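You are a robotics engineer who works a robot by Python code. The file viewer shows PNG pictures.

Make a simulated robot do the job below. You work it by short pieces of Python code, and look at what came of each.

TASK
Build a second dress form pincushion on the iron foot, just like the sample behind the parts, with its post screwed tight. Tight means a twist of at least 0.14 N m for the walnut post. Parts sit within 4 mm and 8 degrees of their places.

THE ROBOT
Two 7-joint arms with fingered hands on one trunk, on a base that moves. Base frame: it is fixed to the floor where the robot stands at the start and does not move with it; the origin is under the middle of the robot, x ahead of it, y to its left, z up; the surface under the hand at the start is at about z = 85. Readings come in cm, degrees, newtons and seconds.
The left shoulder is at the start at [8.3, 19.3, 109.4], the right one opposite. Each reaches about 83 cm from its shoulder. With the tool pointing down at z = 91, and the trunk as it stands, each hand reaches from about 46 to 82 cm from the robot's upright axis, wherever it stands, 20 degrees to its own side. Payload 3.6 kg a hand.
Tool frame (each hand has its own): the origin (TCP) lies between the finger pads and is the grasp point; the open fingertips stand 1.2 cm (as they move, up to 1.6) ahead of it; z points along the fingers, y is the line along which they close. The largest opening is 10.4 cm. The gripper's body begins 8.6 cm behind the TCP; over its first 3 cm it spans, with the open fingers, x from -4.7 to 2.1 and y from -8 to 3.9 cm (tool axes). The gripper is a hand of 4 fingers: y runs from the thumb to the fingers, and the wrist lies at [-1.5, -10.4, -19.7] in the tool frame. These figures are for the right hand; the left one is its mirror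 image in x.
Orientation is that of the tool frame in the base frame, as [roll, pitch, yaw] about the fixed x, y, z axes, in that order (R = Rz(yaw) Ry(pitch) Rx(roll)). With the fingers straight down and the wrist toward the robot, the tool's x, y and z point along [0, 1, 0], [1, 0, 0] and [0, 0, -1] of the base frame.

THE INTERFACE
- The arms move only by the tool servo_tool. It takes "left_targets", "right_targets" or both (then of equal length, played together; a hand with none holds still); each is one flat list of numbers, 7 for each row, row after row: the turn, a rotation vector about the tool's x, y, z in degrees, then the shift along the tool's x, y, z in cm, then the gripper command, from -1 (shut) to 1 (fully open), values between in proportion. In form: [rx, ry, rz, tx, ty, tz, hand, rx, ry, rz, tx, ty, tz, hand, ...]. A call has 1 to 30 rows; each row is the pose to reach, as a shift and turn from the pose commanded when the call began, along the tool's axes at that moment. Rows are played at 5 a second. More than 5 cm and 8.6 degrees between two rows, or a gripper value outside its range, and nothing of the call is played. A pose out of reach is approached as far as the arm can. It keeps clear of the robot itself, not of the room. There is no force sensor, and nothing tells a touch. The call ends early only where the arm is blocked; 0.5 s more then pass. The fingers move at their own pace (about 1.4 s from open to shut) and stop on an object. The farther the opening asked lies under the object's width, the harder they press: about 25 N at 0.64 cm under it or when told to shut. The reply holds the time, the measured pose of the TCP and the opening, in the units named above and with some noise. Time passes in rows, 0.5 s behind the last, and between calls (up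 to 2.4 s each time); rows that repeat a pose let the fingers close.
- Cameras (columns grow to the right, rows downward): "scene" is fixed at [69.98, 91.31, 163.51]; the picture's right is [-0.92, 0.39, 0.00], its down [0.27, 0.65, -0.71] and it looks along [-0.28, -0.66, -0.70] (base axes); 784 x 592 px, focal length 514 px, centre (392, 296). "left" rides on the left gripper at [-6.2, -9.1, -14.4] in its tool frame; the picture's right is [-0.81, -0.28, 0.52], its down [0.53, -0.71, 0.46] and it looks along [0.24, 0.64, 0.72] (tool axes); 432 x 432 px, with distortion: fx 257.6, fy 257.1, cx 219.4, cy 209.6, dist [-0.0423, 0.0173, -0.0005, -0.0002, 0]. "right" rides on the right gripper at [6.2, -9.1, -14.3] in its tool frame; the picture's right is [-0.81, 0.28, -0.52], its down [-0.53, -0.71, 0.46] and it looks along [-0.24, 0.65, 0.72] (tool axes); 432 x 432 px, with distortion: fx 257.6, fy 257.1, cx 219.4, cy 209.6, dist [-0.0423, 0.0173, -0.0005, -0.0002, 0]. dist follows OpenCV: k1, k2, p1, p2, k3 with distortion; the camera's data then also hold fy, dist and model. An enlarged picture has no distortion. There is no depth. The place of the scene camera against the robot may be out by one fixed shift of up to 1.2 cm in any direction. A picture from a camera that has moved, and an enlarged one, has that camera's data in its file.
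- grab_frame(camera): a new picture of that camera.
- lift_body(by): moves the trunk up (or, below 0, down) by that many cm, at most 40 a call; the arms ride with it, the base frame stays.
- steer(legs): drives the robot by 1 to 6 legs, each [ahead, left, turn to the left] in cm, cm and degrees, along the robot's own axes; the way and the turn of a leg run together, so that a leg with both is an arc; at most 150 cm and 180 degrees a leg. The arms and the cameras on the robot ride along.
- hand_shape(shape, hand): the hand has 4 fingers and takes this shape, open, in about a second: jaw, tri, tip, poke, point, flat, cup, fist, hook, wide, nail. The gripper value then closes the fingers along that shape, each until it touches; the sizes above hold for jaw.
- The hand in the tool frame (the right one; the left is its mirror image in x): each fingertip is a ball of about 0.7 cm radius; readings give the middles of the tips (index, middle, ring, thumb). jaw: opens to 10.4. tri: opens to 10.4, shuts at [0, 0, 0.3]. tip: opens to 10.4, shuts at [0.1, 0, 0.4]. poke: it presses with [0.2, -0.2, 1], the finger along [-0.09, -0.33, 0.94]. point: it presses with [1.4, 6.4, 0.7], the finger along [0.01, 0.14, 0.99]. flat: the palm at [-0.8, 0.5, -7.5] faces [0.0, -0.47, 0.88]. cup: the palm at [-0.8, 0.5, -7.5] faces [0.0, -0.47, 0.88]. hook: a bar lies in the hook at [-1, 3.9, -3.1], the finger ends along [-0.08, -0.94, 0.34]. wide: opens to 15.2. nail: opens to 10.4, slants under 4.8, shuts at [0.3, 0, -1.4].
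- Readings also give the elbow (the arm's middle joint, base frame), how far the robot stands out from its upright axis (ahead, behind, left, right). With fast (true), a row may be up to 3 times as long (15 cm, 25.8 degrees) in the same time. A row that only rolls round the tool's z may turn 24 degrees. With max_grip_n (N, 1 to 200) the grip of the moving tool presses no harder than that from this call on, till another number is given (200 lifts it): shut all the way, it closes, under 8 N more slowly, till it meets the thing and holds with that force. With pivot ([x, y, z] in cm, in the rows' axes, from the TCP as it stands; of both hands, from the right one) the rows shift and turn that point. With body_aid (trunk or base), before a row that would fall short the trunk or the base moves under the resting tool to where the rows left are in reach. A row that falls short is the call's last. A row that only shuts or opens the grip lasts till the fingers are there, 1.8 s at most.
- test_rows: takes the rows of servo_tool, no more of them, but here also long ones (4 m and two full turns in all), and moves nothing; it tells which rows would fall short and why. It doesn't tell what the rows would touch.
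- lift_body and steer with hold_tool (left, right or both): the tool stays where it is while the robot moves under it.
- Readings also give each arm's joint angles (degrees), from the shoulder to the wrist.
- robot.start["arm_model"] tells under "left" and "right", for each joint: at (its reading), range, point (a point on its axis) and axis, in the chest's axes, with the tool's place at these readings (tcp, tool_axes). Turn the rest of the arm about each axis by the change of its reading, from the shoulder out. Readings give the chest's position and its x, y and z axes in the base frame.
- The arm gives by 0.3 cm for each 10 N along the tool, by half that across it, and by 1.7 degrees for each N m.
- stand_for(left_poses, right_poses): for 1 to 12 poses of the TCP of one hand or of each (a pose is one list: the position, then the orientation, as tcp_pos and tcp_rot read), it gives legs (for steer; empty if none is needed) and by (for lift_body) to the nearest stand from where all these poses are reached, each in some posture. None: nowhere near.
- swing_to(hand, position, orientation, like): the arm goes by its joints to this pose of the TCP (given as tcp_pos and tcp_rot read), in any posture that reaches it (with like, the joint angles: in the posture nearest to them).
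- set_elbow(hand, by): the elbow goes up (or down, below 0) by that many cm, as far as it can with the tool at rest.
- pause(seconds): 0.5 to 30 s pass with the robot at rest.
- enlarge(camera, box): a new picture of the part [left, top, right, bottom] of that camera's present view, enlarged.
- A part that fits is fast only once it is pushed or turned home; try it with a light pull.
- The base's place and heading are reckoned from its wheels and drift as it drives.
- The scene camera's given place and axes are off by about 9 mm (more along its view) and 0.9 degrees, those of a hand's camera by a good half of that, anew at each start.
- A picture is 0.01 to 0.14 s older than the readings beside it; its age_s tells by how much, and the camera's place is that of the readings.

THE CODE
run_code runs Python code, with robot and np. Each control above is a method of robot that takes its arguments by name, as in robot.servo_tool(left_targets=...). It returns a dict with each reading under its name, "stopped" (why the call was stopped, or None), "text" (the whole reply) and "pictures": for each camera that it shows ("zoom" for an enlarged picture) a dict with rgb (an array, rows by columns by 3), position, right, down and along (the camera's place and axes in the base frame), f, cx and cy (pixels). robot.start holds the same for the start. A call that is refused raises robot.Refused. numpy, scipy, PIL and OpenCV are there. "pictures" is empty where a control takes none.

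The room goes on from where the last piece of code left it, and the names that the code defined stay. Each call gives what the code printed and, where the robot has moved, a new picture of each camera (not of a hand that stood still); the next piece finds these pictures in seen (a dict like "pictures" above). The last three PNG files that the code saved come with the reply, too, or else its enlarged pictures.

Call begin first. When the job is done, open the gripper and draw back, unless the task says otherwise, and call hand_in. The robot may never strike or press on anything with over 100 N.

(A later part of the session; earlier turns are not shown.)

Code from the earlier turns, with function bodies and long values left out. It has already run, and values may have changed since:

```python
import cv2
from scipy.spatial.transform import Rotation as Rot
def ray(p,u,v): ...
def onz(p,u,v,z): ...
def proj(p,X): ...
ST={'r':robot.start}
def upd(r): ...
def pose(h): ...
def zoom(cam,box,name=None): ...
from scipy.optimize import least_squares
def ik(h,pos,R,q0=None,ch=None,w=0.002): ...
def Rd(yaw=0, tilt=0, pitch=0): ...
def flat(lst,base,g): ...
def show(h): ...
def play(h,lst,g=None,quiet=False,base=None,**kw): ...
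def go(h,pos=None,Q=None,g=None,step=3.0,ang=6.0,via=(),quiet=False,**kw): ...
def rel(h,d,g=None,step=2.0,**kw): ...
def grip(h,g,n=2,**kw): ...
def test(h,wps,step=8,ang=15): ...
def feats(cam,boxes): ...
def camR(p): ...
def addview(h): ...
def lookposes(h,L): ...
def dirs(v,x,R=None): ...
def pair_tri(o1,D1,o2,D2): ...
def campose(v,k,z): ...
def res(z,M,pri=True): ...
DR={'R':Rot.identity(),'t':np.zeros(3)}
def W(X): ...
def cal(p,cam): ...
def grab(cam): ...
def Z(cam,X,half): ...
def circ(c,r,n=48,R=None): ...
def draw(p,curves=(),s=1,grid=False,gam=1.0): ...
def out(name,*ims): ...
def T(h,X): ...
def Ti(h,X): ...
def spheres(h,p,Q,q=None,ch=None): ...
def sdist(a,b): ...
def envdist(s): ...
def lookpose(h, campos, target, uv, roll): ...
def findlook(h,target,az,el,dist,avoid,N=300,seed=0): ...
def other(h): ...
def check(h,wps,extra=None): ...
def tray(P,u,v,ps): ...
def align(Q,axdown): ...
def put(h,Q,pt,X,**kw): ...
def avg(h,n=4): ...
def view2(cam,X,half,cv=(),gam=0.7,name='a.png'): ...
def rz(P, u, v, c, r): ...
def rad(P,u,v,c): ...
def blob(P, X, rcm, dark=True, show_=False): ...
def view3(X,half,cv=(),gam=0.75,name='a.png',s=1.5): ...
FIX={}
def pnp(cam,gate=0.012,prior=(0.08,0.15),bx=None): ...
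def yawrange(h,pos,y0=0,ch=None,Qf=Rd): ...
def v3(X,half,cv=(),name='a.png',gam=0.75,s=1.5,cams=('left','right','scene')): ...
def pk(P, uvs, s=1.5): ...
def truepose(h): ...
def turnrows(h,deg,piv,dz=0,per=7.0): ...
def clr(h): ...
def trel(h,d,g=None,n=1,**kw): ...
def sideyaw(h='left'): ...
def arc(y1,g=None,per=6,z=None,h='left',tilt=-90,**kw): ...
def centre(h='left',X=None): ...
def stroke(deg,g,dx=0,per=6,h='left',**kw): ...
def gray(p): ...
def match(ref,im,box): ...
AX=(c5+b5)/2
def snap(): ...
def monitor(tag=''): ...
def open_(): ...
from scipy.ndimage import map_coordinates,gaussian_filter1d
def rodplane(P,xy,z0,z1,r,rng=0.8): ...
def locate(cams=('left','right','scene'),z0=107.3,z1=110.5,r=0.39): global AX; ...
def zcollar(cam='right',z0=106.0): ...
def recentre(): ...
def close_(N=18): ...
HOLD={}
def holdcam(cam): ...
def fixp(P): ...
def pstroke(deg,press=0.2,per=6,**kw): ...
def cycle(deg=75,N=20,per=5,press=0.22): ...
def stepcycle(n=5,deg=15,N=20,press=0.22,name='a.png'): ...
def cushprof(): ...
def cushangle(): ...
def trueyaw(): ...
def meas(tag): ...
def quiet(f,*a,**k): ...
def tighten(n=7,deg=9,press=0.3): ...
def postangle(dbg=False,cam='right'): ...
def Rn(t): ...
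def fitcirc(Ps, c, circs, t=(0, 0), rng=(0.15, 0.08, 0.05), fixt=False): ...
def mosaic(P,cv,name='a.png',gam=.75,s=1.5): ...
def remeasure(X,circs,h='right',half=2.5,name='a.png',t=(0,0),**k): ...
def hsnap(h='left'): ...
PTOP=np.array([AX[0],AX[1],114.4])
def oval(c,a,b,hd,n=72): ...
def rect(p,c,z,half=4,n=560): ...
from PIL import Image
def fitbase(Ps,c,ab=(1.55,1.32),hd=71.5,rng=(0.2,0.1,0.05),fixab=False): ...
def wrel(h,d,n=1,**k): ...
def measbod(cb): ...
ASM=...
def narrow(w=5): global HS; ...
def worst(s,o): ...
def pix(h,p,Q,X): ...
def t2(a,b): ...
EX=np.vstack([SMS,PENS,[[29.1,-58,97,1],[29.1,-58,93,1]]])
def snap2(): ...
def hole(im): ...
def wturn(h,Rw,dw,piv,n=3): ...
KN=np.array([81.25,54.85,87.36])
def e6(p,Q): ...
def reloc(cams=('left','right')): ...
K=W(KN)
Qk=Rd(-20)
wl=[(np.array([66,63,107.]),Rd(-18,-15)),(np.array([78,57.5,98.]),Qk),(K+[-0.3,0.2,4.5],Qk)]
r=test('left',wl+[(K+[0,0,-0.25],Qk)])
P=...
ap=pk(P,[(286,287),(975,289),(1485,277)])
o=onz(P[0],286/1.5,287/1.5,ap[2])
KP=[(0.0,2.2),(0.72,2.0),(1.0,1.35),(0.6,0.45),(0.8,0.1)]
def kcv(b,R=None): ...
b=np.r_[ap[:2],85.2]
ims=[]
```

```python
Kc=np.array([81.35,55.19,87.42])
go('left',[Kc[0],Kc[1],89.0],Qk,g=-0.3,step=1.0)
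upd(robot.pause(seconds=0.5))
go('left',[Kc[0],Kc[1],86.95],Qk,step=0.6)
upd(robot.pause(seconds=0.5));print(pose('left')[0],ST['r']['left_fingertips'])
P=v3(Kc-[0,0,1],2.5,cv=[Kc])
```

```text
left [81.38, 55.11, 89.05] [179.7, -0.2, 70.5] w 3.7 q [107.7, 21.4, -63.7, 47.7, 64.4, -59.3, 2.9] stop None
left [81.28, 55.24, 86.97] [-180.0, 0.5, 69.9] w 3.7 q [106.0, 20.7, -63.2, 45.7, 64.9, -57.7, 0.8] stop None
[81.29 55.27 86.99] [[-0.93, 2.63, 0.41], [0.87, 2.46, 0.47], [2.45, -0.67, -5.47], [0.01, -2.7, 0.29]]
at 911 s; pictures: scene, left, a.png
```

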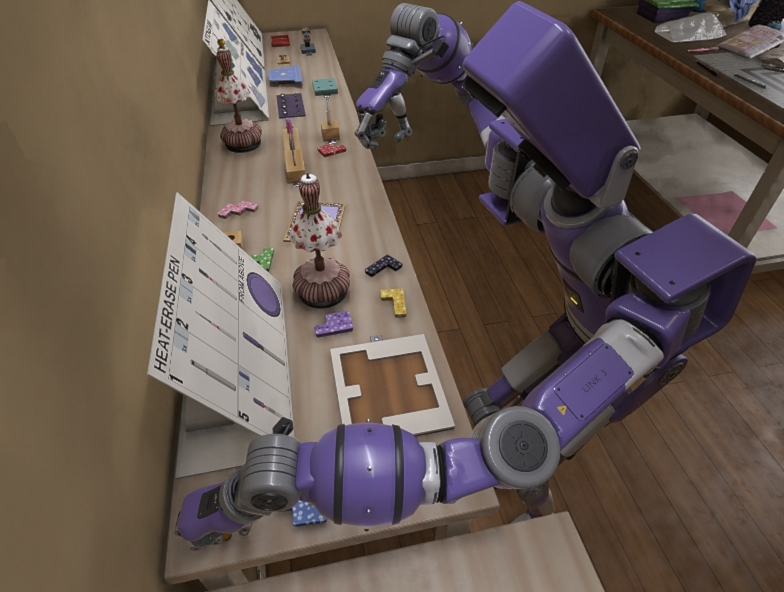

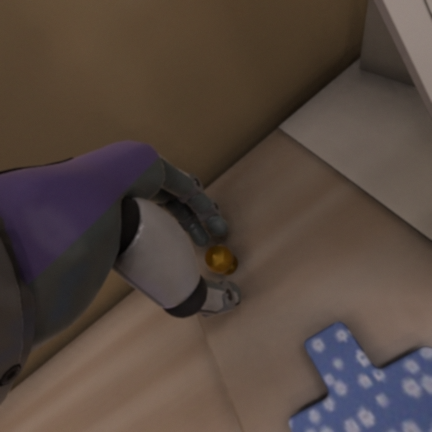

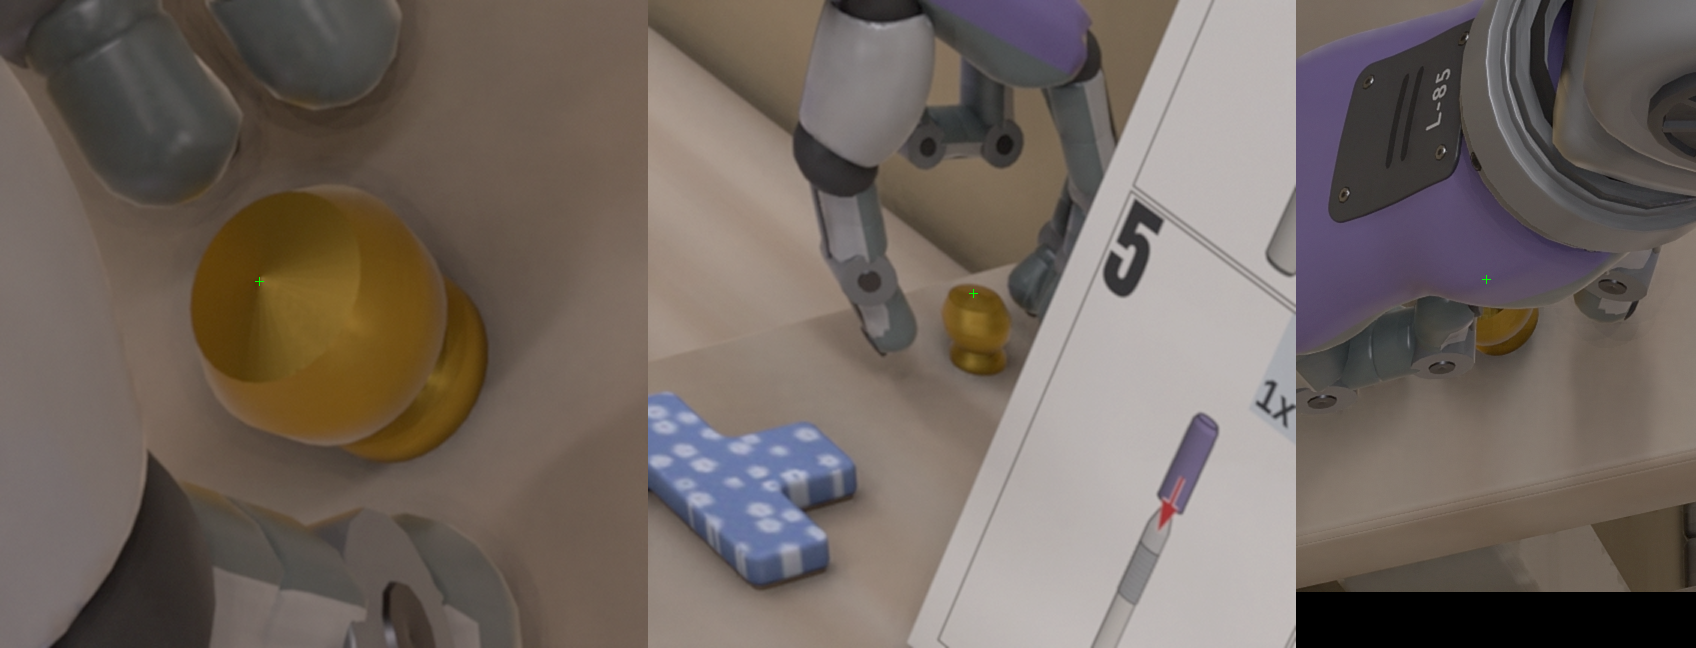

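```python
print(Ti('left',Kc))
trel('left',[-0.03,0.18,0.03],n=2)
grip('left',-0.55,2,max_grip_n=5)
grip('left',-0.95,3)
bxk=[186,224,258,296]
def snapk():
    Pr=fixp(Z('right',T('left',[0,0,0.5]),1));im=np.array(draw(Pr,[],gam=0.75))[156:276,156:276]
    a=np.array(draw(cal(zoom('left',bxk),'left'),[],gam=0.7));return np.vstack([a,cv2.resize(im,(432,432),interpolation=cv2.INTER_CUBIC)])
ims=[snapk()]
wrel('left',[0,0,0.45],n=2);ims.append(snapk());print(ST['r']['left_fingertips'])
for k in range(2):
    upd(robot.pause(seconds=4+6*k));print(ST['r']['left_gripper_width'],ST['r']['left_fingertips']);ims.append(snapk())
Image.fromarray(np.hstack(ims)).save('a.png')
```

```text
[-0.06  0.08 -0.43]
left [81.46, 55.05, 86.96] [-179.9, 0.2, 69.9] w 3.7 q [106.1, 20.2, -63.2, 44.8, 64.9, -57.4, 0.3] stop None
w 2.49 [[-0.91, 1.88, 0.41], [0.92, 1.92, 0.36], [2.41, -0.73, -5.55], [-0.01, -1.87, 0.27]] None
w 1.44 [[-0.84, 1.28, 0.4], [0.86, 1.45, 0.42], [2.55, -0.71, -5.81], [-0.1, -1.6, 0.33]] None
left [81.54, 55.21, 87.38] [-179.9, 0.2, 69.9] w 1.33 q [106.5, 20.3, -63.0, 44.9, 65.0, -57.9, 0.3] stop None
[[-0.81, 1.25, 0.42], [0.73, 1.26, 0.4], [2.55, -0.5, -6.27], [-0.02, -1.59, 0.3]]
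1.41 [[-0.81, 1.25, 0.42], [0.97, 1.33, 0.47], [2.48, -0.49, -6.36], [-0.02, -1.59, 0.3]]
1.41 [[-0.81, 1.25, 0.42], [0.97, 1.33, 0.47], [2.48, -0.49, -6.36], [-0.02, -1.59, 0.3]]
at 929 s; pictures: scene, left, a.png
```

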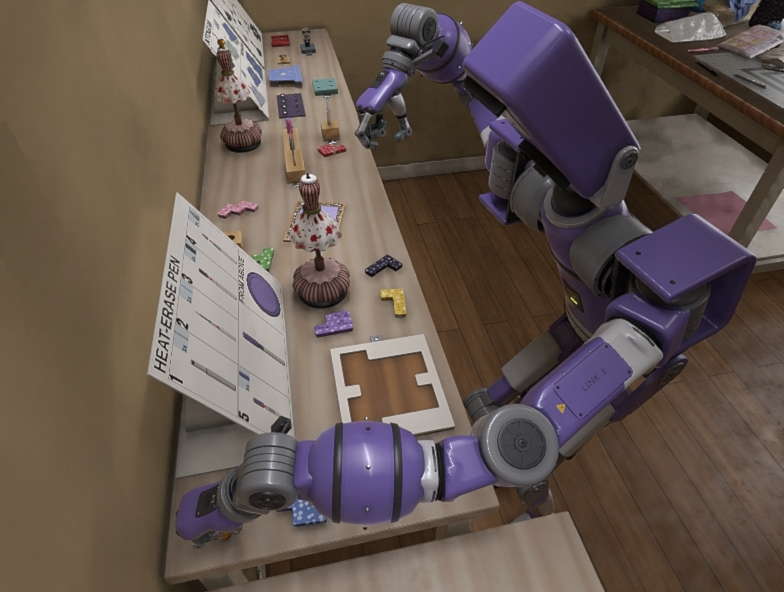

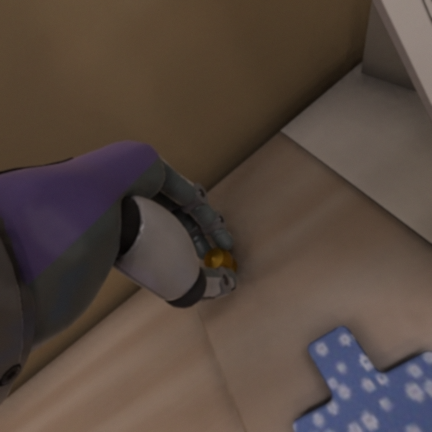

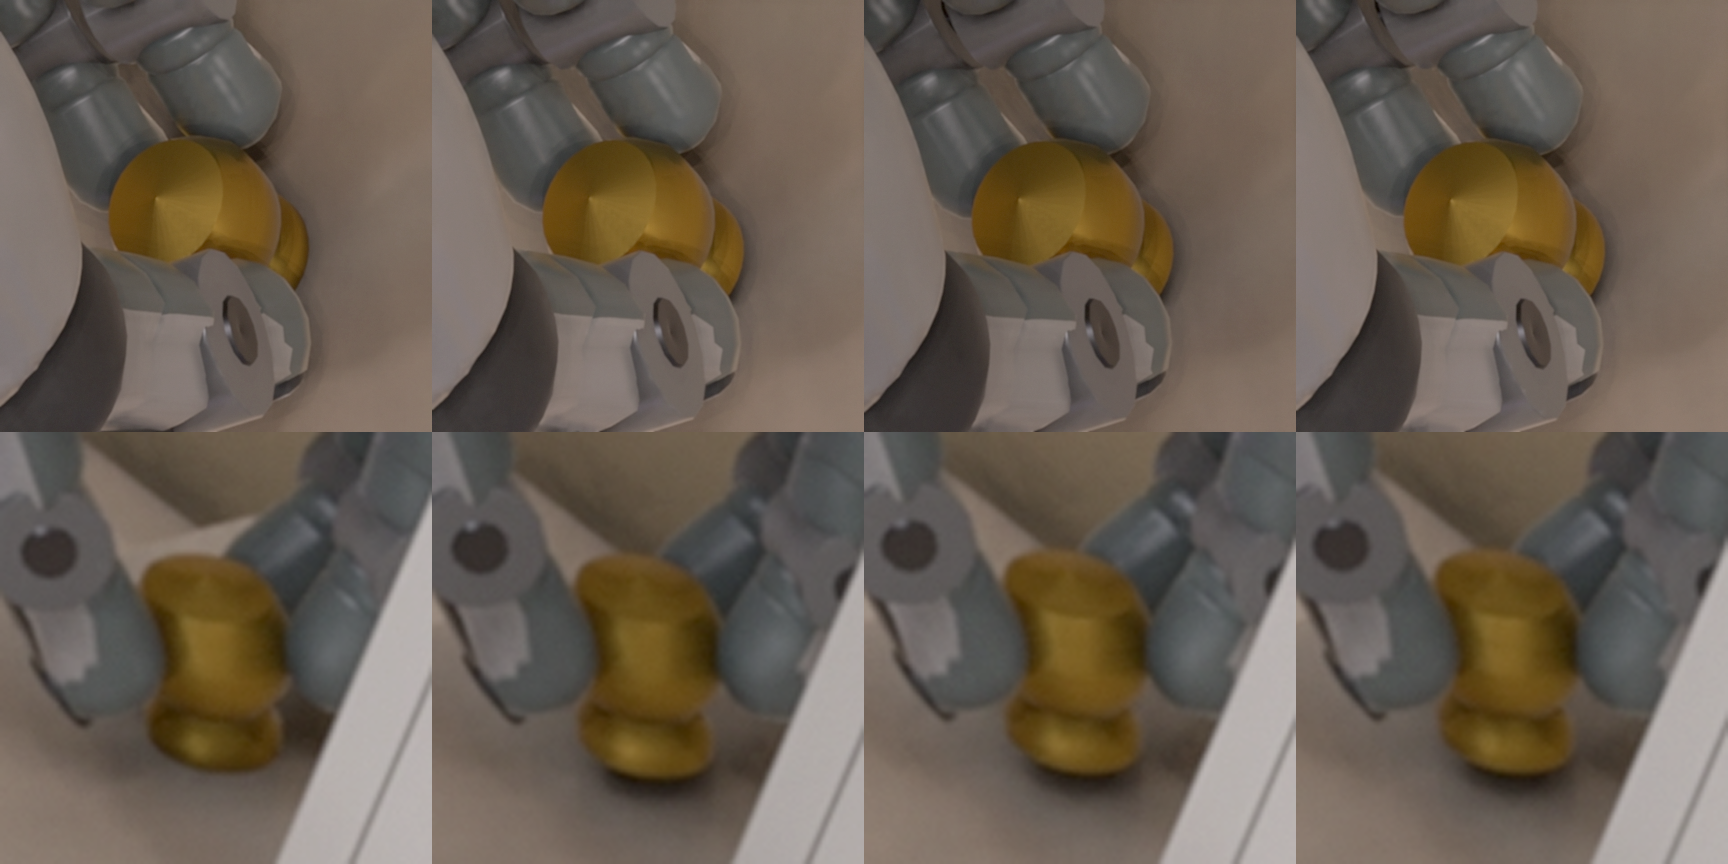

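```python
p0=pose('left')[0]
wl=[(p0+[-0.2,0.2,3],Qk),(np.array([79,57.5,96.]),Qk),(np.array([66,62,108.]),Qk),(np.array([53,65,119.]),Qk)]
check('left',wl);r=test('left',wl)
if 'every row' in r['text']:
    go('left',wl[0][0],Qk,step=0.8);go('left',wl[-1][0],Qk,via=wl[1:-1],step=1.8)
    print(ST['r']['left_gripper_width'])
    a=snapk()[:432]
    if ST['r']['left_gripper_width']>1.2:
        r=upd(robot.steer(legs=[[-6.8,-39.7,0]]));print(r['text'])
        reloc()
    Image.fromarray(np.hstack([a,np.array(draw(cal(zoom('left',bxk),'left'),[],gam=0.7))])).save('a.png')
```

```text
env 1.8 other 49.3 extra 99.0 ikerr 0.00 margin 10 [ 130.   59.  -46.  107.   92. -105.   28.]
8 every row is in reach
left fingertips at the last pose, as now bent (base frame): [[53.9, 63.7, 118.6], [54.6, 65.4, 118.6], [53.4, 67.5, 125.4], [51.5, 65.5, 118.7]]
left [81.27, 55.37, 90.29] [-179.9, 0.0, 69.8] w 1.41 q [108.7, 21.5, -62.4, 47.6, 64.6, -61.4, 1.7] stop None
left [52.95, 65.15, 119.01] [180.0, 0.0, 69.8] w 1.21 q [129.3, 59.1, -44.9, 107.1, 91.6, -105.8, 27.9] stop None
1.21
time: 940.5
left_tcp_pos: [46.07, 24.06, 118.93]
left_tcp_rot: [-179.9, 0.0, 69.8]
left_gripper_width: 1.26
left_shape: tri
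left_fingertips: [[-0.75, 1.17, 0.42], [0.96, 1.37, 0.42], [2.48, -0.49, -6.36], [-0.02, -1.59, 0.3]]
left_joint angles: [129.3, 59.0, -45.0, 107.0, 91.6, -105.9, 27.9]
left_elbow: [25.61, 44.19, 116.72]
right_tcp_pos: [28.96, -33.84, 114.05]
right_tcp_rot: [-179.6, -15.3, 99.8]
right_gripper_width: 3.85
right_shape: nail
right_fingertips: [[0.06, 2.71, -1.4], [-0.92, -0.42, -4.75], [-2.48, -0.7, -5.55], [0.16, -2.77, -1.47]]
right_joint angles: [121.2, 110.3, -42.7, 126.0, -55.8, 87.3, -157.8]
right_elbow: [-1.13, -49.88, 114.19]
trunk travel left (down, up): [-35.5, 18.1]
robot x, y, heading: [0.32, -0.83, -0.2]
stands out: [51.4, 27.2, 52.6, 56.2]
chest position: [6.24, -0.57, 113.33]
chest axes: [[0.8543, -0.0029, -0.5198], [0.0036, 1.0, 0.0002], [0.5198, -0.002, 0.8543]]
pnp left 395 rms 0.27 [ 0.02  0.37  0.12 -0.02 -0.06 -0.04]
pnp right 349 rms 0.31 [ 0.13  0.4  -0.08  0.11  0.    0.03]
yaw -0.0044701799724942825 t [[-0.02 -0.38 -0.12]
 [-0.13 -0.4   0.08]]
pnp left 396 rms 0.28 [-0.04 -0.02  0.12 -0.02 -0.05 -0.03]
pnp right 342 rms 0.29 [ 0.05  0.02 -0.04  0.09  0.02  0.02]
[ 0.    0.   -0.06] [0.01 0.18 0.  ]
at 941 s; pictures: scene, right, left, a.png
```

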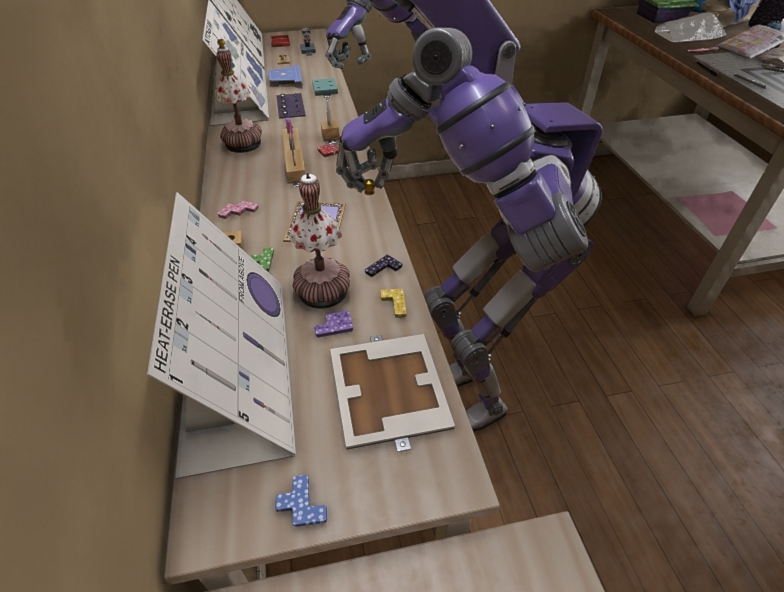

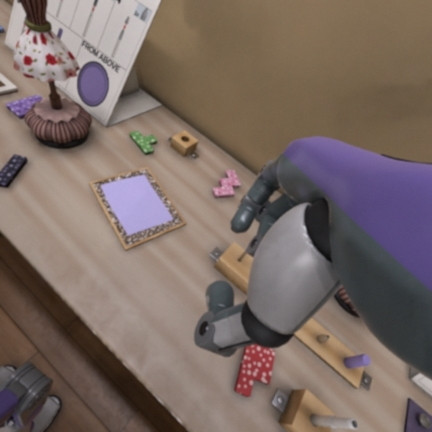

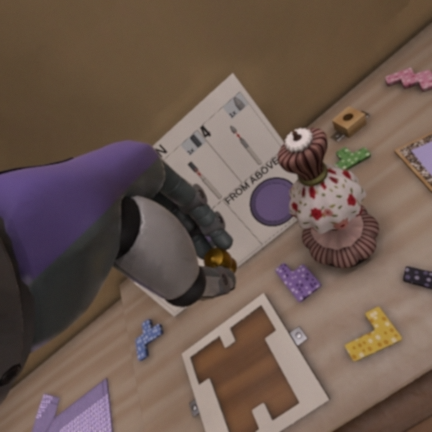

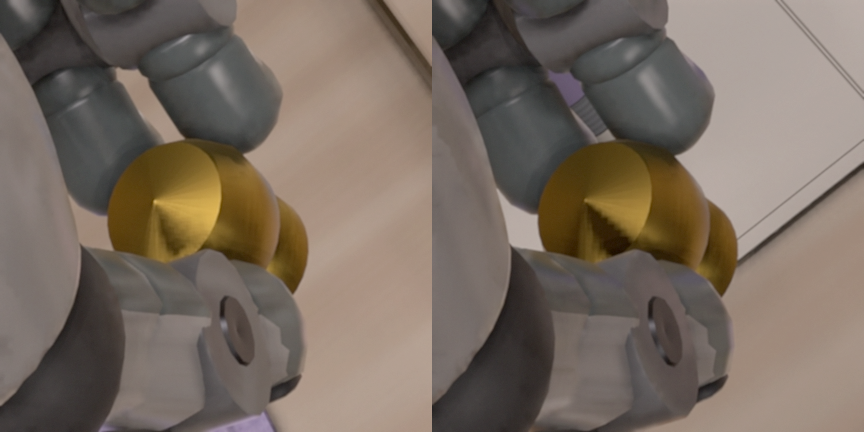

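```python
AX0=AX.copy();PT0=PTOP.copy();AX=W(AX0);PTOP=W(PT0);ASM[:,:2]=AX[:2];print(PTOP)
narrow(6)
Qn=Rd(-20);pn=PTOP+[0,0,3.5]
ql,e=ik('left',pn,Qn);av=np.vstack([ASM,spheres('left',pn,Qn,ql),spheres('left',*pose('left'),ST['r']['left_joint angles'])])
res_=findlook('right',PTOP,(-150,-115),(-4,6),(24,36),av,N=700)
```

```text
[ 52.7   10.37 114.4 ]
8.8 [ 51.04  -2.9  117.99] [105.5   -6.58 160.71] [ 117.48   60.31  -83.85  115.35 -125.3   -22.22 -135.23] [-117.07   -0.48   29.17  134.12  295.01]
8.6 [ 50.49  -2.83 119.69] [111.42  12.87 158.11] [ 133.63   61.23  -94.89  115.87 -134.89  -21.11 -137.83] [-116.97    2.02   29.43  123.79  281.15]
8.2 [ 50.67  -7.51 116.27] [112.16  14.08 152.66] [ 126.69   69.65  -92.03  119.26 -138.81  -20.99 -140.24] [-115.65   -3.96   33.17  123.39  233.6 ]
8.2 [ 49.68  -4.27 120.16] [109.45  26.61 154.43] [ 132.47   64.75  -92.38  118.63 -139.36  -21.43 -147.19] [-116.43   -0.31   30.63  110.49  268.14]
7.3 [ 52.6   -5.43 108.71] [131.09 -25.72 141.32] [  86.35   58.44  -46.87  121.95 -103.88   23.12 -149.57] [-118.18   -1.04   29.15  112.61  164.49]
at 941 s; pictures: none, as the robot has not moved
```

```python
_,pv,Qv,*_=res_[4]
pv=pv+[-0.5,-1.0,1.0]
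wr=[(np.array([40,-24,114.]),Rd(25,28,15)),(np.array([48,-14,112.]),Qv),(pv,Qv)]
check('right',wr,np.vstack([ASM,EX]));r=test('right',wr)
q,e=ik('right',pv,Qv);s=spheres('right',pv,Qv,q);print(worst(s,EX),worst(s,av),s[13:,:3].round())
print(pix('right',pv,Qv,[PTOP,PTOP+[0,0,5]]))
```

```text
env 6.2 other 25.8 extra 8.2 ikerr 0.00 margin 1 [  74.   50.  -27.  123. -102.   37. -157.]
8 every row is in reach
right fingertips at the last pose, as now bent (base frame): [[53.4, -6.6, 112.3], [51.2, -10.7, 111.8], [51.9, -12.3, 111.3], [49.6, -8.3, 108.7]]
8.4 (18,11) 11.1 (0,7) [[ 41. -26. 114.]
 [ 38. -17. 115.]
 [ 37. -31. 111.]
 [ 32. -36. 109.]
 [ 28. -41. 107.]
 [ 23. -46. 105.]]
(array([[111., 174.],
       [116., 127.]]), array([ 38.4, -16.3, 114.9]))
at 941 s; pictures: scene
```

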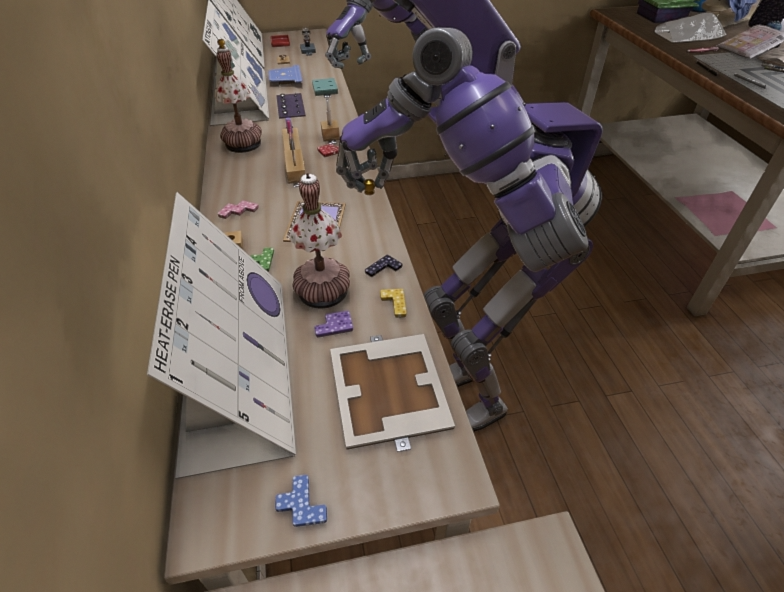

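```python
go('right',pv,Qv,via=wr[:-1],step=2.5,ang=5)
wl=[(np.array([50,16,122.]),Qn),(PTOP+[0,0,8.0],Qn)]
check('left',wl,ASM);r=test('left',wl)
go('left',wl[-1][0],Qn,via=wl[:-1],step=1.6)
upd(robot.pause(seconds=0.6));holdcam('right');pnp('left')
P=v3(T('left',[0,-0.15,1.0]),2.2,name='a.png')
Pp=v3(PTOP,2.2,cv=[PTOP],name='b.png')
```

```text
right [51.96, -6.29, 109.81] [131.2, -25.8, 141.1] w 3.85 q [77.4, 54.1, -32.5, 123.0, -101.9, 32.3, -153.7] stop None
env 20.7 other 14.2 extra 6.2 ikerr 0.00 margin 8 [ 138.   33.  -54.   91.   81. -105.   36.]
3 every row is in reach
left fingertips at the last pose, as now bent (base frame): [[53.6, 9.2, 122.0], [54.3, 10.7, 122.0], [53.1, 12.9, 128.8], [51.2, 11.0, 122.1]]
left [52.73, 10.38, 122.41] [179.7, 0.3, 70.4] w 1.44 q [140.5, 35.0, -59.1, 91.2, 83.8, -101.9, 36.5] stop None
pnp right 159 rms 0.36 [-0.06 -0.02 -0.07  0.06 -0.01 -0.03]
pnp left 363 rms 0.26 [-0.17  0.15 -0.01  0.02  0.05 -0.01]
at 949 s; pictures: scene, right, left, a.png, b.png
```

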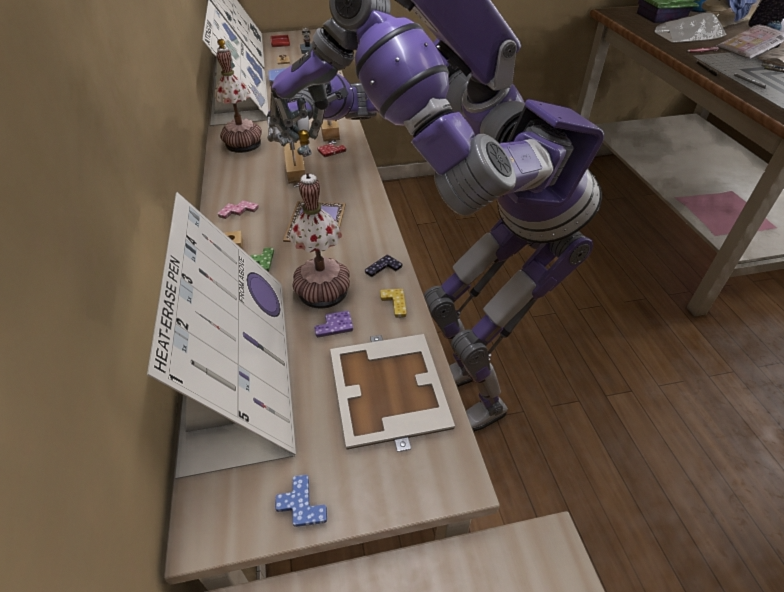

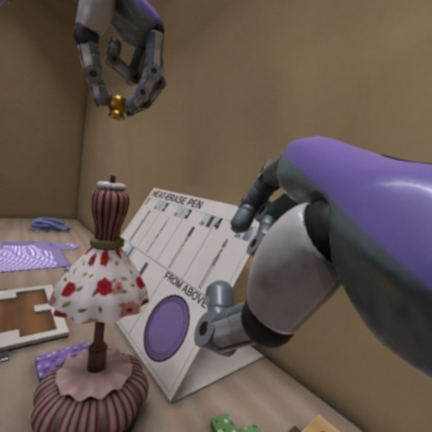

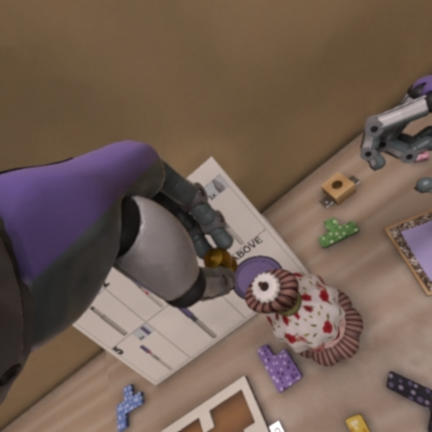

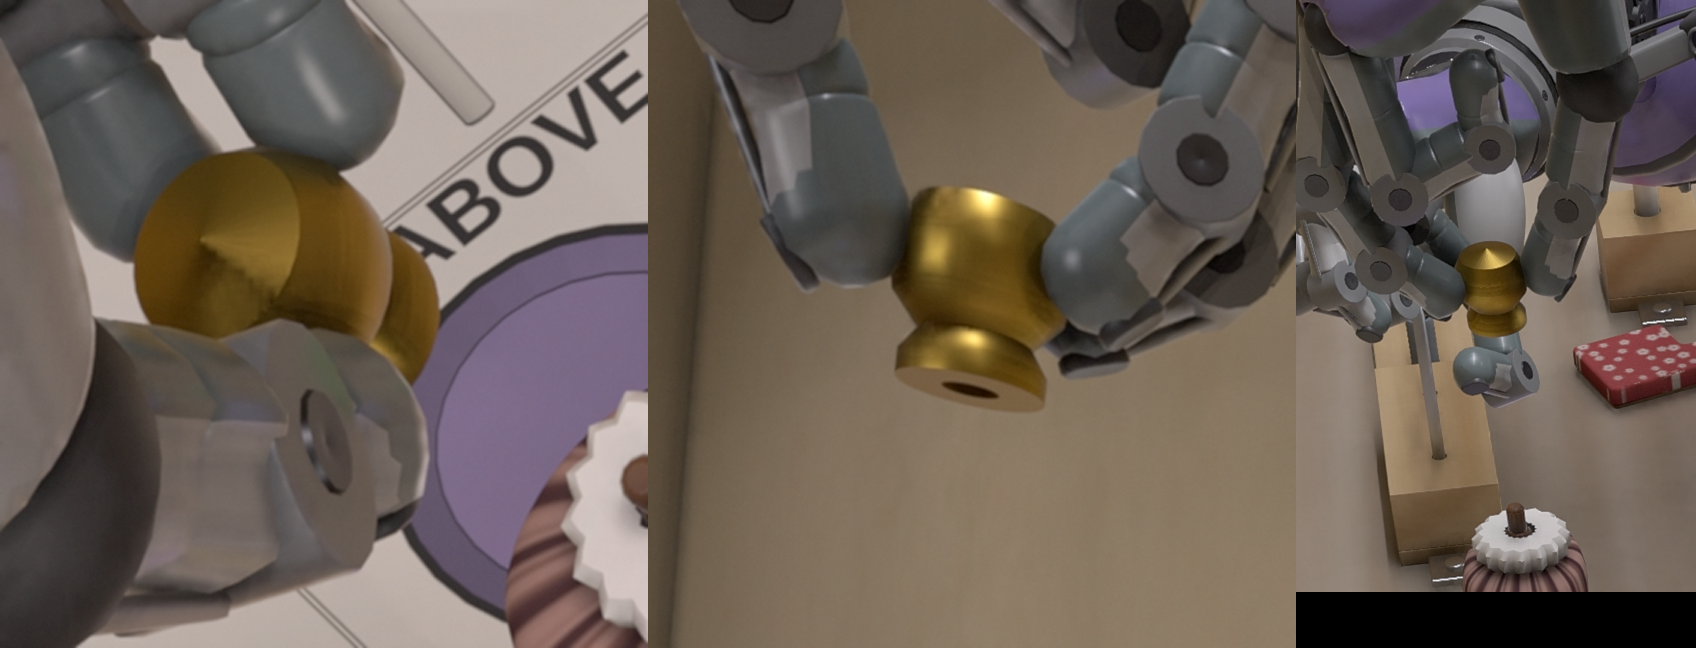

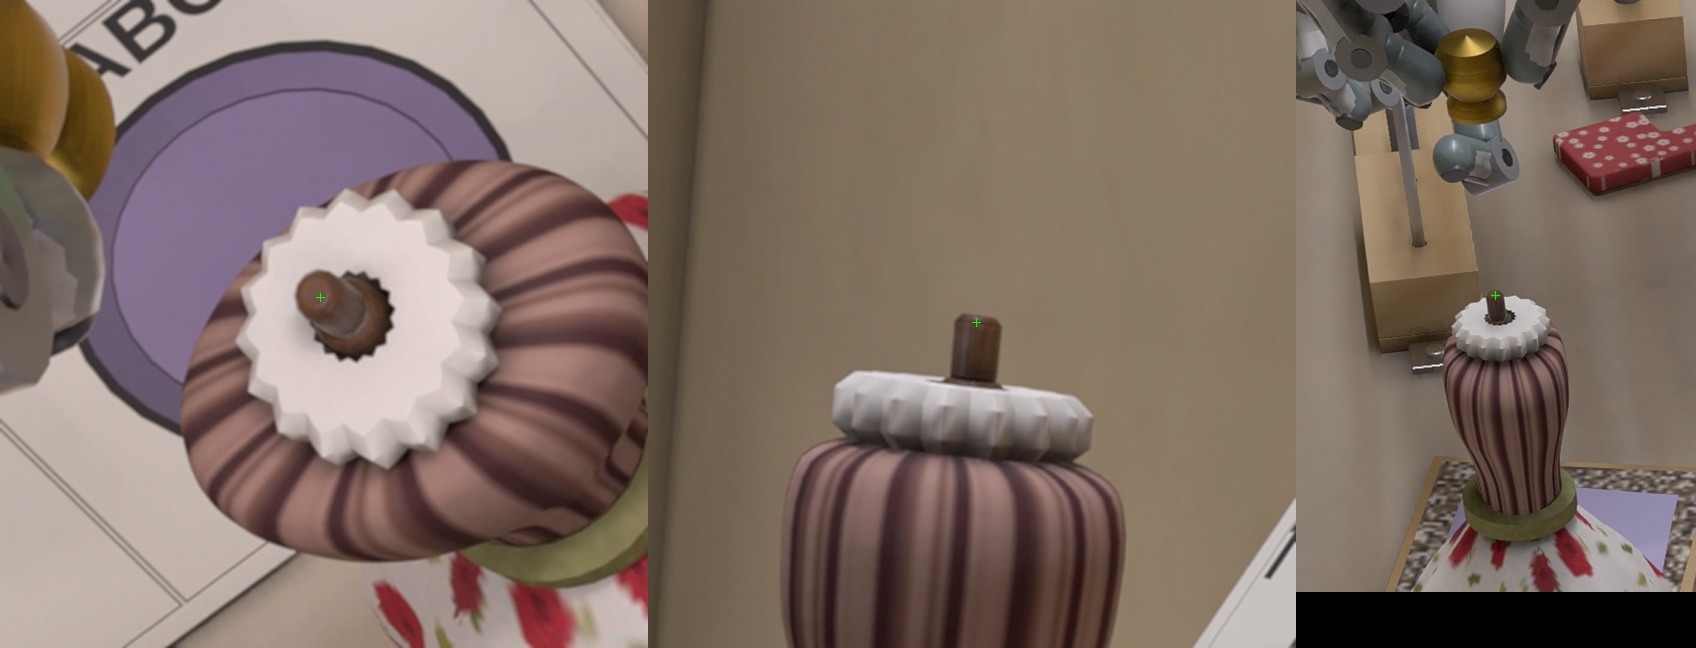

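```python
def edges(P,X,X2,rg,ppc,thr=4):
    im=cv2.GaussianBlur(P['rgb'].astype(np.float32),(0,0),0.8)
    uv=proj(P,X);tg=proj(P,X2)-uv;n=np.c_[tg[:,1],-tg[:,0]];n/=np.linalg.norm(n,axis=1)[:,None]
    s=np.arange(-max(1.5,rg*ppc),max(1.5,rg*ppc)+.01,0.25);q=uv[:,None]+s[None,:,None]*n[:,None]-0.5
    pr=np.stack([map_coordinates(im[:,:,k],[q[...,1],q[...,0]],order=1,mode='nearest') for k in range(3)],-1)
    g=np.linalg.norm(np.gradient(pr,axis=1),axis=2)*4;i=g.argmax(1);m=g.max(1);ok=(i>0)&(i<len(s)-1)&(m>thr)
    return ok,uv+s[i][:,None]*n,n
KG=np.array([0.8,0.3,0.78,2.0])  # base radius, hole radius, top rim radius and height
def fitknob(Ps,b,t,free=False,rng=(0.12,0.06,0.04),under=True):
    w=np.r_[b,t,KG].astype(float);a=np.linspace(0,2*np.pi,72,endpoint=False)
    def pts(w,k,a):
        r,o=[(w[5],0),(w[6],0),(w[7],w[8])][k];return w[:3]+Rn(w[3:5]).apply(np.c_[r*np.cos(a),r*np.sin(a),o+0*a])
    use={'left':[(2,'all'),(0,'front')],'right':[(0,'all'),(1,'all'),(2,'front')] if under else [(0,'all'),(2,'front')],'scene':[(2,'all'),(0,'front')]}
    for rg in rng:
        O=[]
        for P in Ps:
            ppc=P['f']/((w[:3]-P['position'])@P['along']);d=P['position']-w[:3];hd=np.arctan2(d[1],d[0])
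            for k,m in use[P['cam']]:
                ok,u,n=edges(P,pts(w,k,a),pts(w,k,a+1e-3),rg,ppc)
                if m=='front': ok&=np.cos(a-hd)>0.25
                O.append((P,k,a[ok],u[ok],n[ok],ppc))
        f=lambda w:np.concatenate([np.einsum('ij,ij->i',proj(P,pts(w,k,aa))-u,n)/ppc/0.012 for P,k,aa,u,n,ppc in O]+[(w[3:5]-t)*0.05,(w[5:]-KG)*(5 if free else 2000)])
        w=least_squares(f,w,loss='cauchy').x if free else np.r_[least_squares(lambda v:f(np.r_[v,KG]),w[:5],loss='cauchy').x,KG]
    e=f(w)[:-6];print('knob base',w[:3],'tilt',w[3:5],'geom',w[5:],'inl',(abs(e)<1.5).sum(),len(e))
    return w,[pts(w,k,np.r_[a,0]) for k in range(3)]
ap=pk(P,[(204,241),None,(1492,248)])
o,d=ray(P[1],(970-648)/1.5,389/1.5);s=(ap[:2]-o[:2])@d[:2]/(d[:2]@d[:2]);b=o+s*d;print(b,ap-b)
w,cv=fitknob(P,b,np.degrees((ap-b)[:2]/2.2),free=True);mosaic(P,cv,'a.png');KG=w[5:].copy()
pin=pk(Pp,[(319,290),(978,314),(1495,294)])
cpin,tt,cv2_=fitcirc([Pp[0],Pp[2]],pin,[(0.19,0)],fixt=True,rng=(0.06,0.04));print(pin,PTOP)
```

```text
[ 52.51  10.64 122.86] [0.05 0.05]
[ 52.57  10.6  120.55] [-0.06  0.03  2.3 ]
knob base [ 52.56  10.56 120.53] tilt [1.62 1.64] geom [0.83 0.31 0.79 2.1 ] inl 324 349
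[ 52.71  10.33 114.48] [0.03 0.03 0.03]
centre [ 52.74  10.37 114.51] tilt [0. 0.] inliers 88 117
[ 52.71  10.33 114.48] [ 52.7   10.37 114.4 ]
at 949 s; pictures: a.png
```

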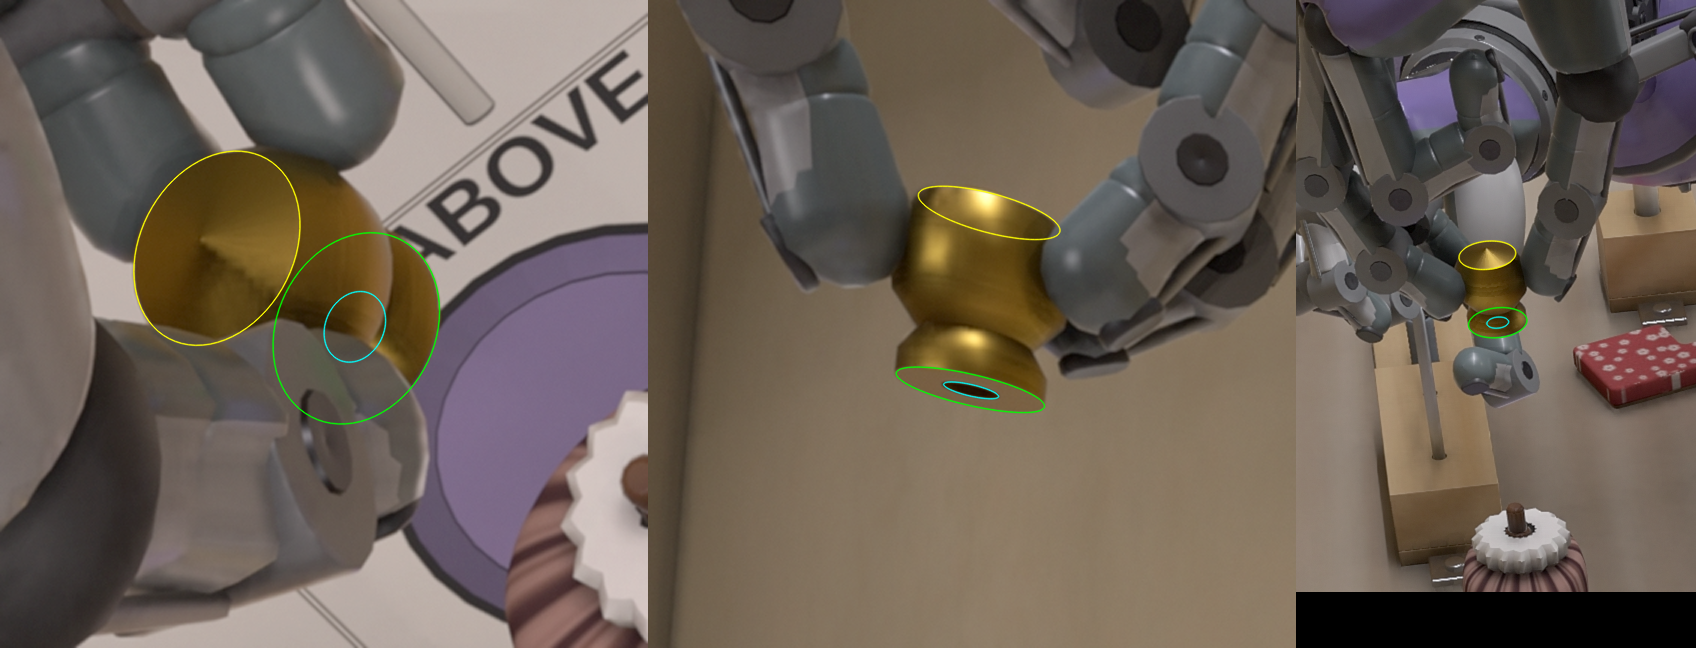

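```python
PIN=np.array([52.71,10.35,114.5])
b=w[:3].copy();t=w[3:5].copy()
def measknob(b,t=(0,0),name='a.png',rng=(0.2,0.1,0.05,0.04)):
    upd(robot.pause(seconds=0.5));pnp('left')
    P=[fixp(Z(cam,b+[0,0,0.7],2.2)) for cam in ('left','right','scene')]
    w,cv=fitknob(P,b,t,rng=rng,under=False);mosaic(P,cv+[PIN],name);print('offset',w[:3]-PIN,'tool',Ti('left',w[:3]));return w[:3],w[3:5],P
d=PIN+[0,0,1.5]-b
wturn('left',Rn(t*0.8).inv(),d,Ti('left',b),n=7)
b,t,P=measknob(b+d,name='b.png')
d=PIN+[0,0,0.35]-b;wrel('left',d,n=4)
b,t,P=measknob(b+d)
```

```text
left [52.79, 9.99, 117.92] [179.1, -1.5, 70.4] w 1.55 q [136.7, 38.1, -61.8, 99.4, 81.5, -97.9, 40.0] stop None
pnp left 302 rms 0.27 [-0.13  0.    0.11 -0.01 -0.03 -0.01]
knob base [ 52.7   10.16 116.05] tilt [-0.1  -0.33] geom [0.83 0.31 0.79 2.1 ] inl 242 266
offset [-0.01 -0.19  1.55] tool [ 0.09 -0.19  1.86]
left [52.79, 10.2, 116.73] [179.1, -1.5, 70.4] w 1.56 q [135.3, 39.2, -61.9, 101.1, 80.9, -97.0, 40.3] stop None
pnp left 286 rms 0.26 [-0.13  0.04  0.    0.03  0.03 -0.04]
knob base [ 52.79  10.38 114.87] tilt [-1.78  1.03] geom [0.83 0.31 0.79 2.1 ] inl 257 274
offset [0.08 0.03 0.37] tool [ 0.13 -0.08  1.86]
at 953 s; pictures: scene, left, b.png, a.png
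```

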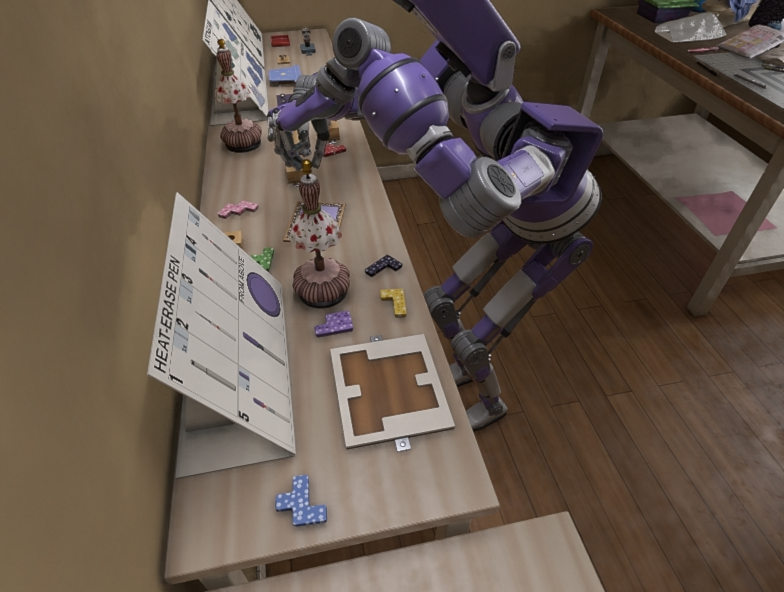

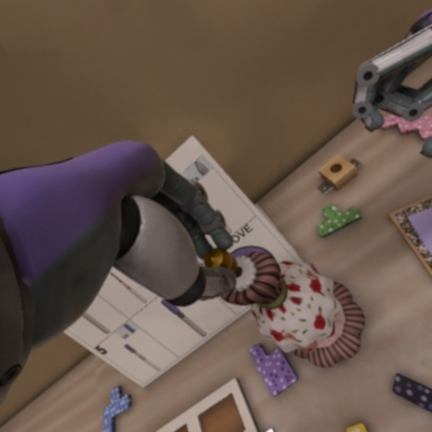

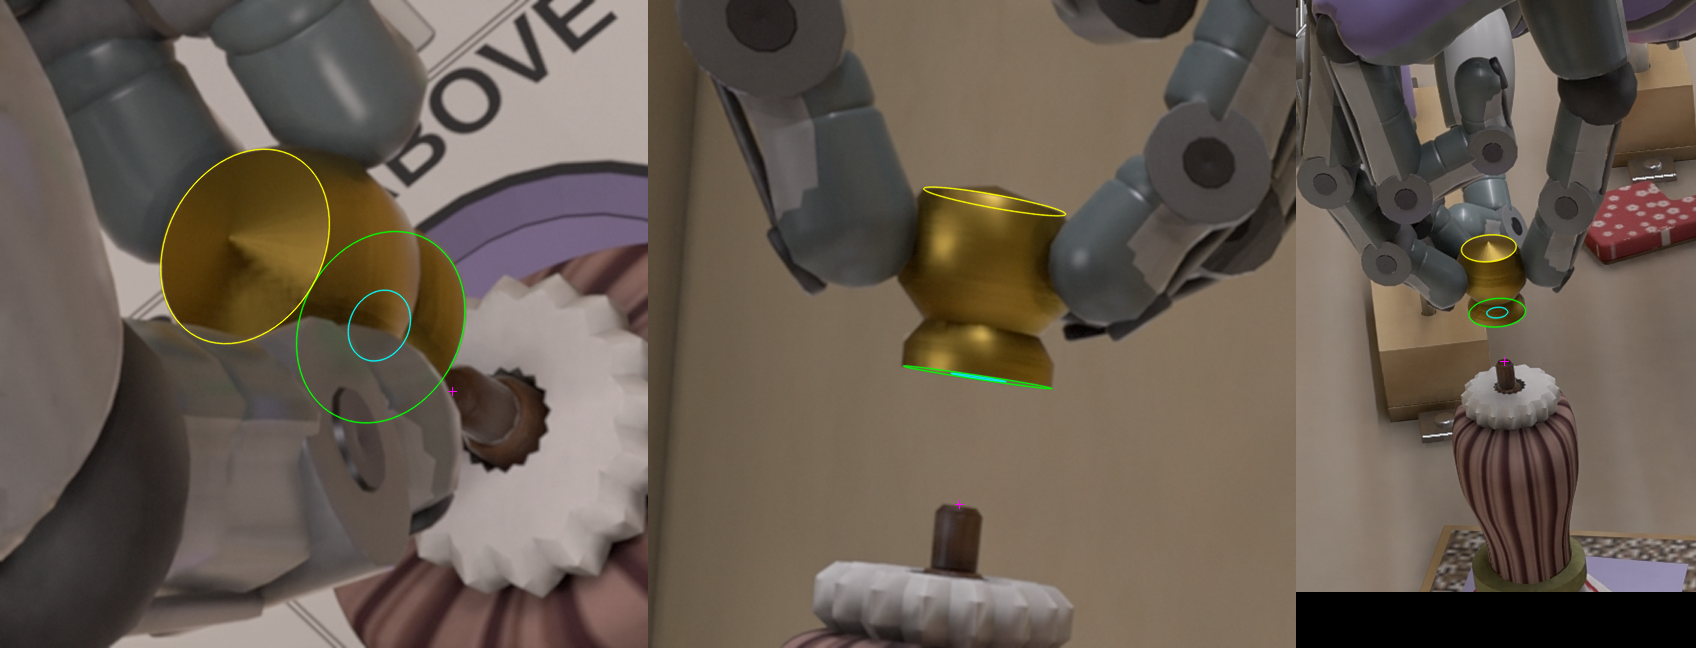

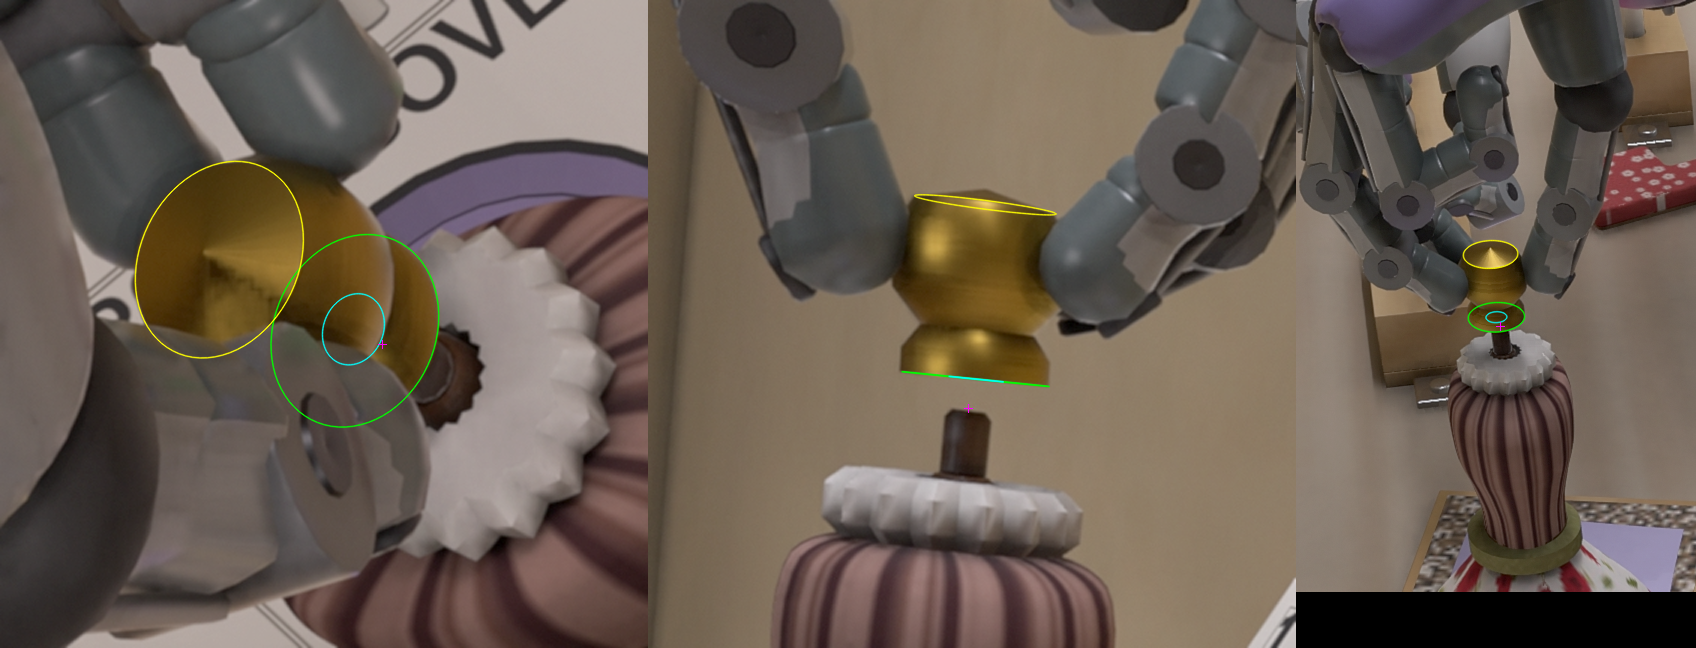

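```python
d=np.array([-0.07,-0.03,-0.27]);wrel('left',d,n=3)
b,t,P=measknob(b+d)
```

```text
left [52.72, 10.38, 116.48] [179.1, -1.5, 70.4] w 1.32 q [134.9, 39.4, -61.9, 101.7, 80.8, -96.9, 40.6] stop None
pnp left 306 rms 0.24 [-0.02  0.08 -0.01  0.03  0.08 -0.04]
knob base [ 52.68  10.5  114.57] tilt [-1.26 -2.53] geom [0.83 0.31 0.79 2.1 ] inl 217 243
offset [-0.03  0.15  0.07] tool [ 0.04 -0.1   1.9 ]
at 954 s; pictures: scene, a.png
```

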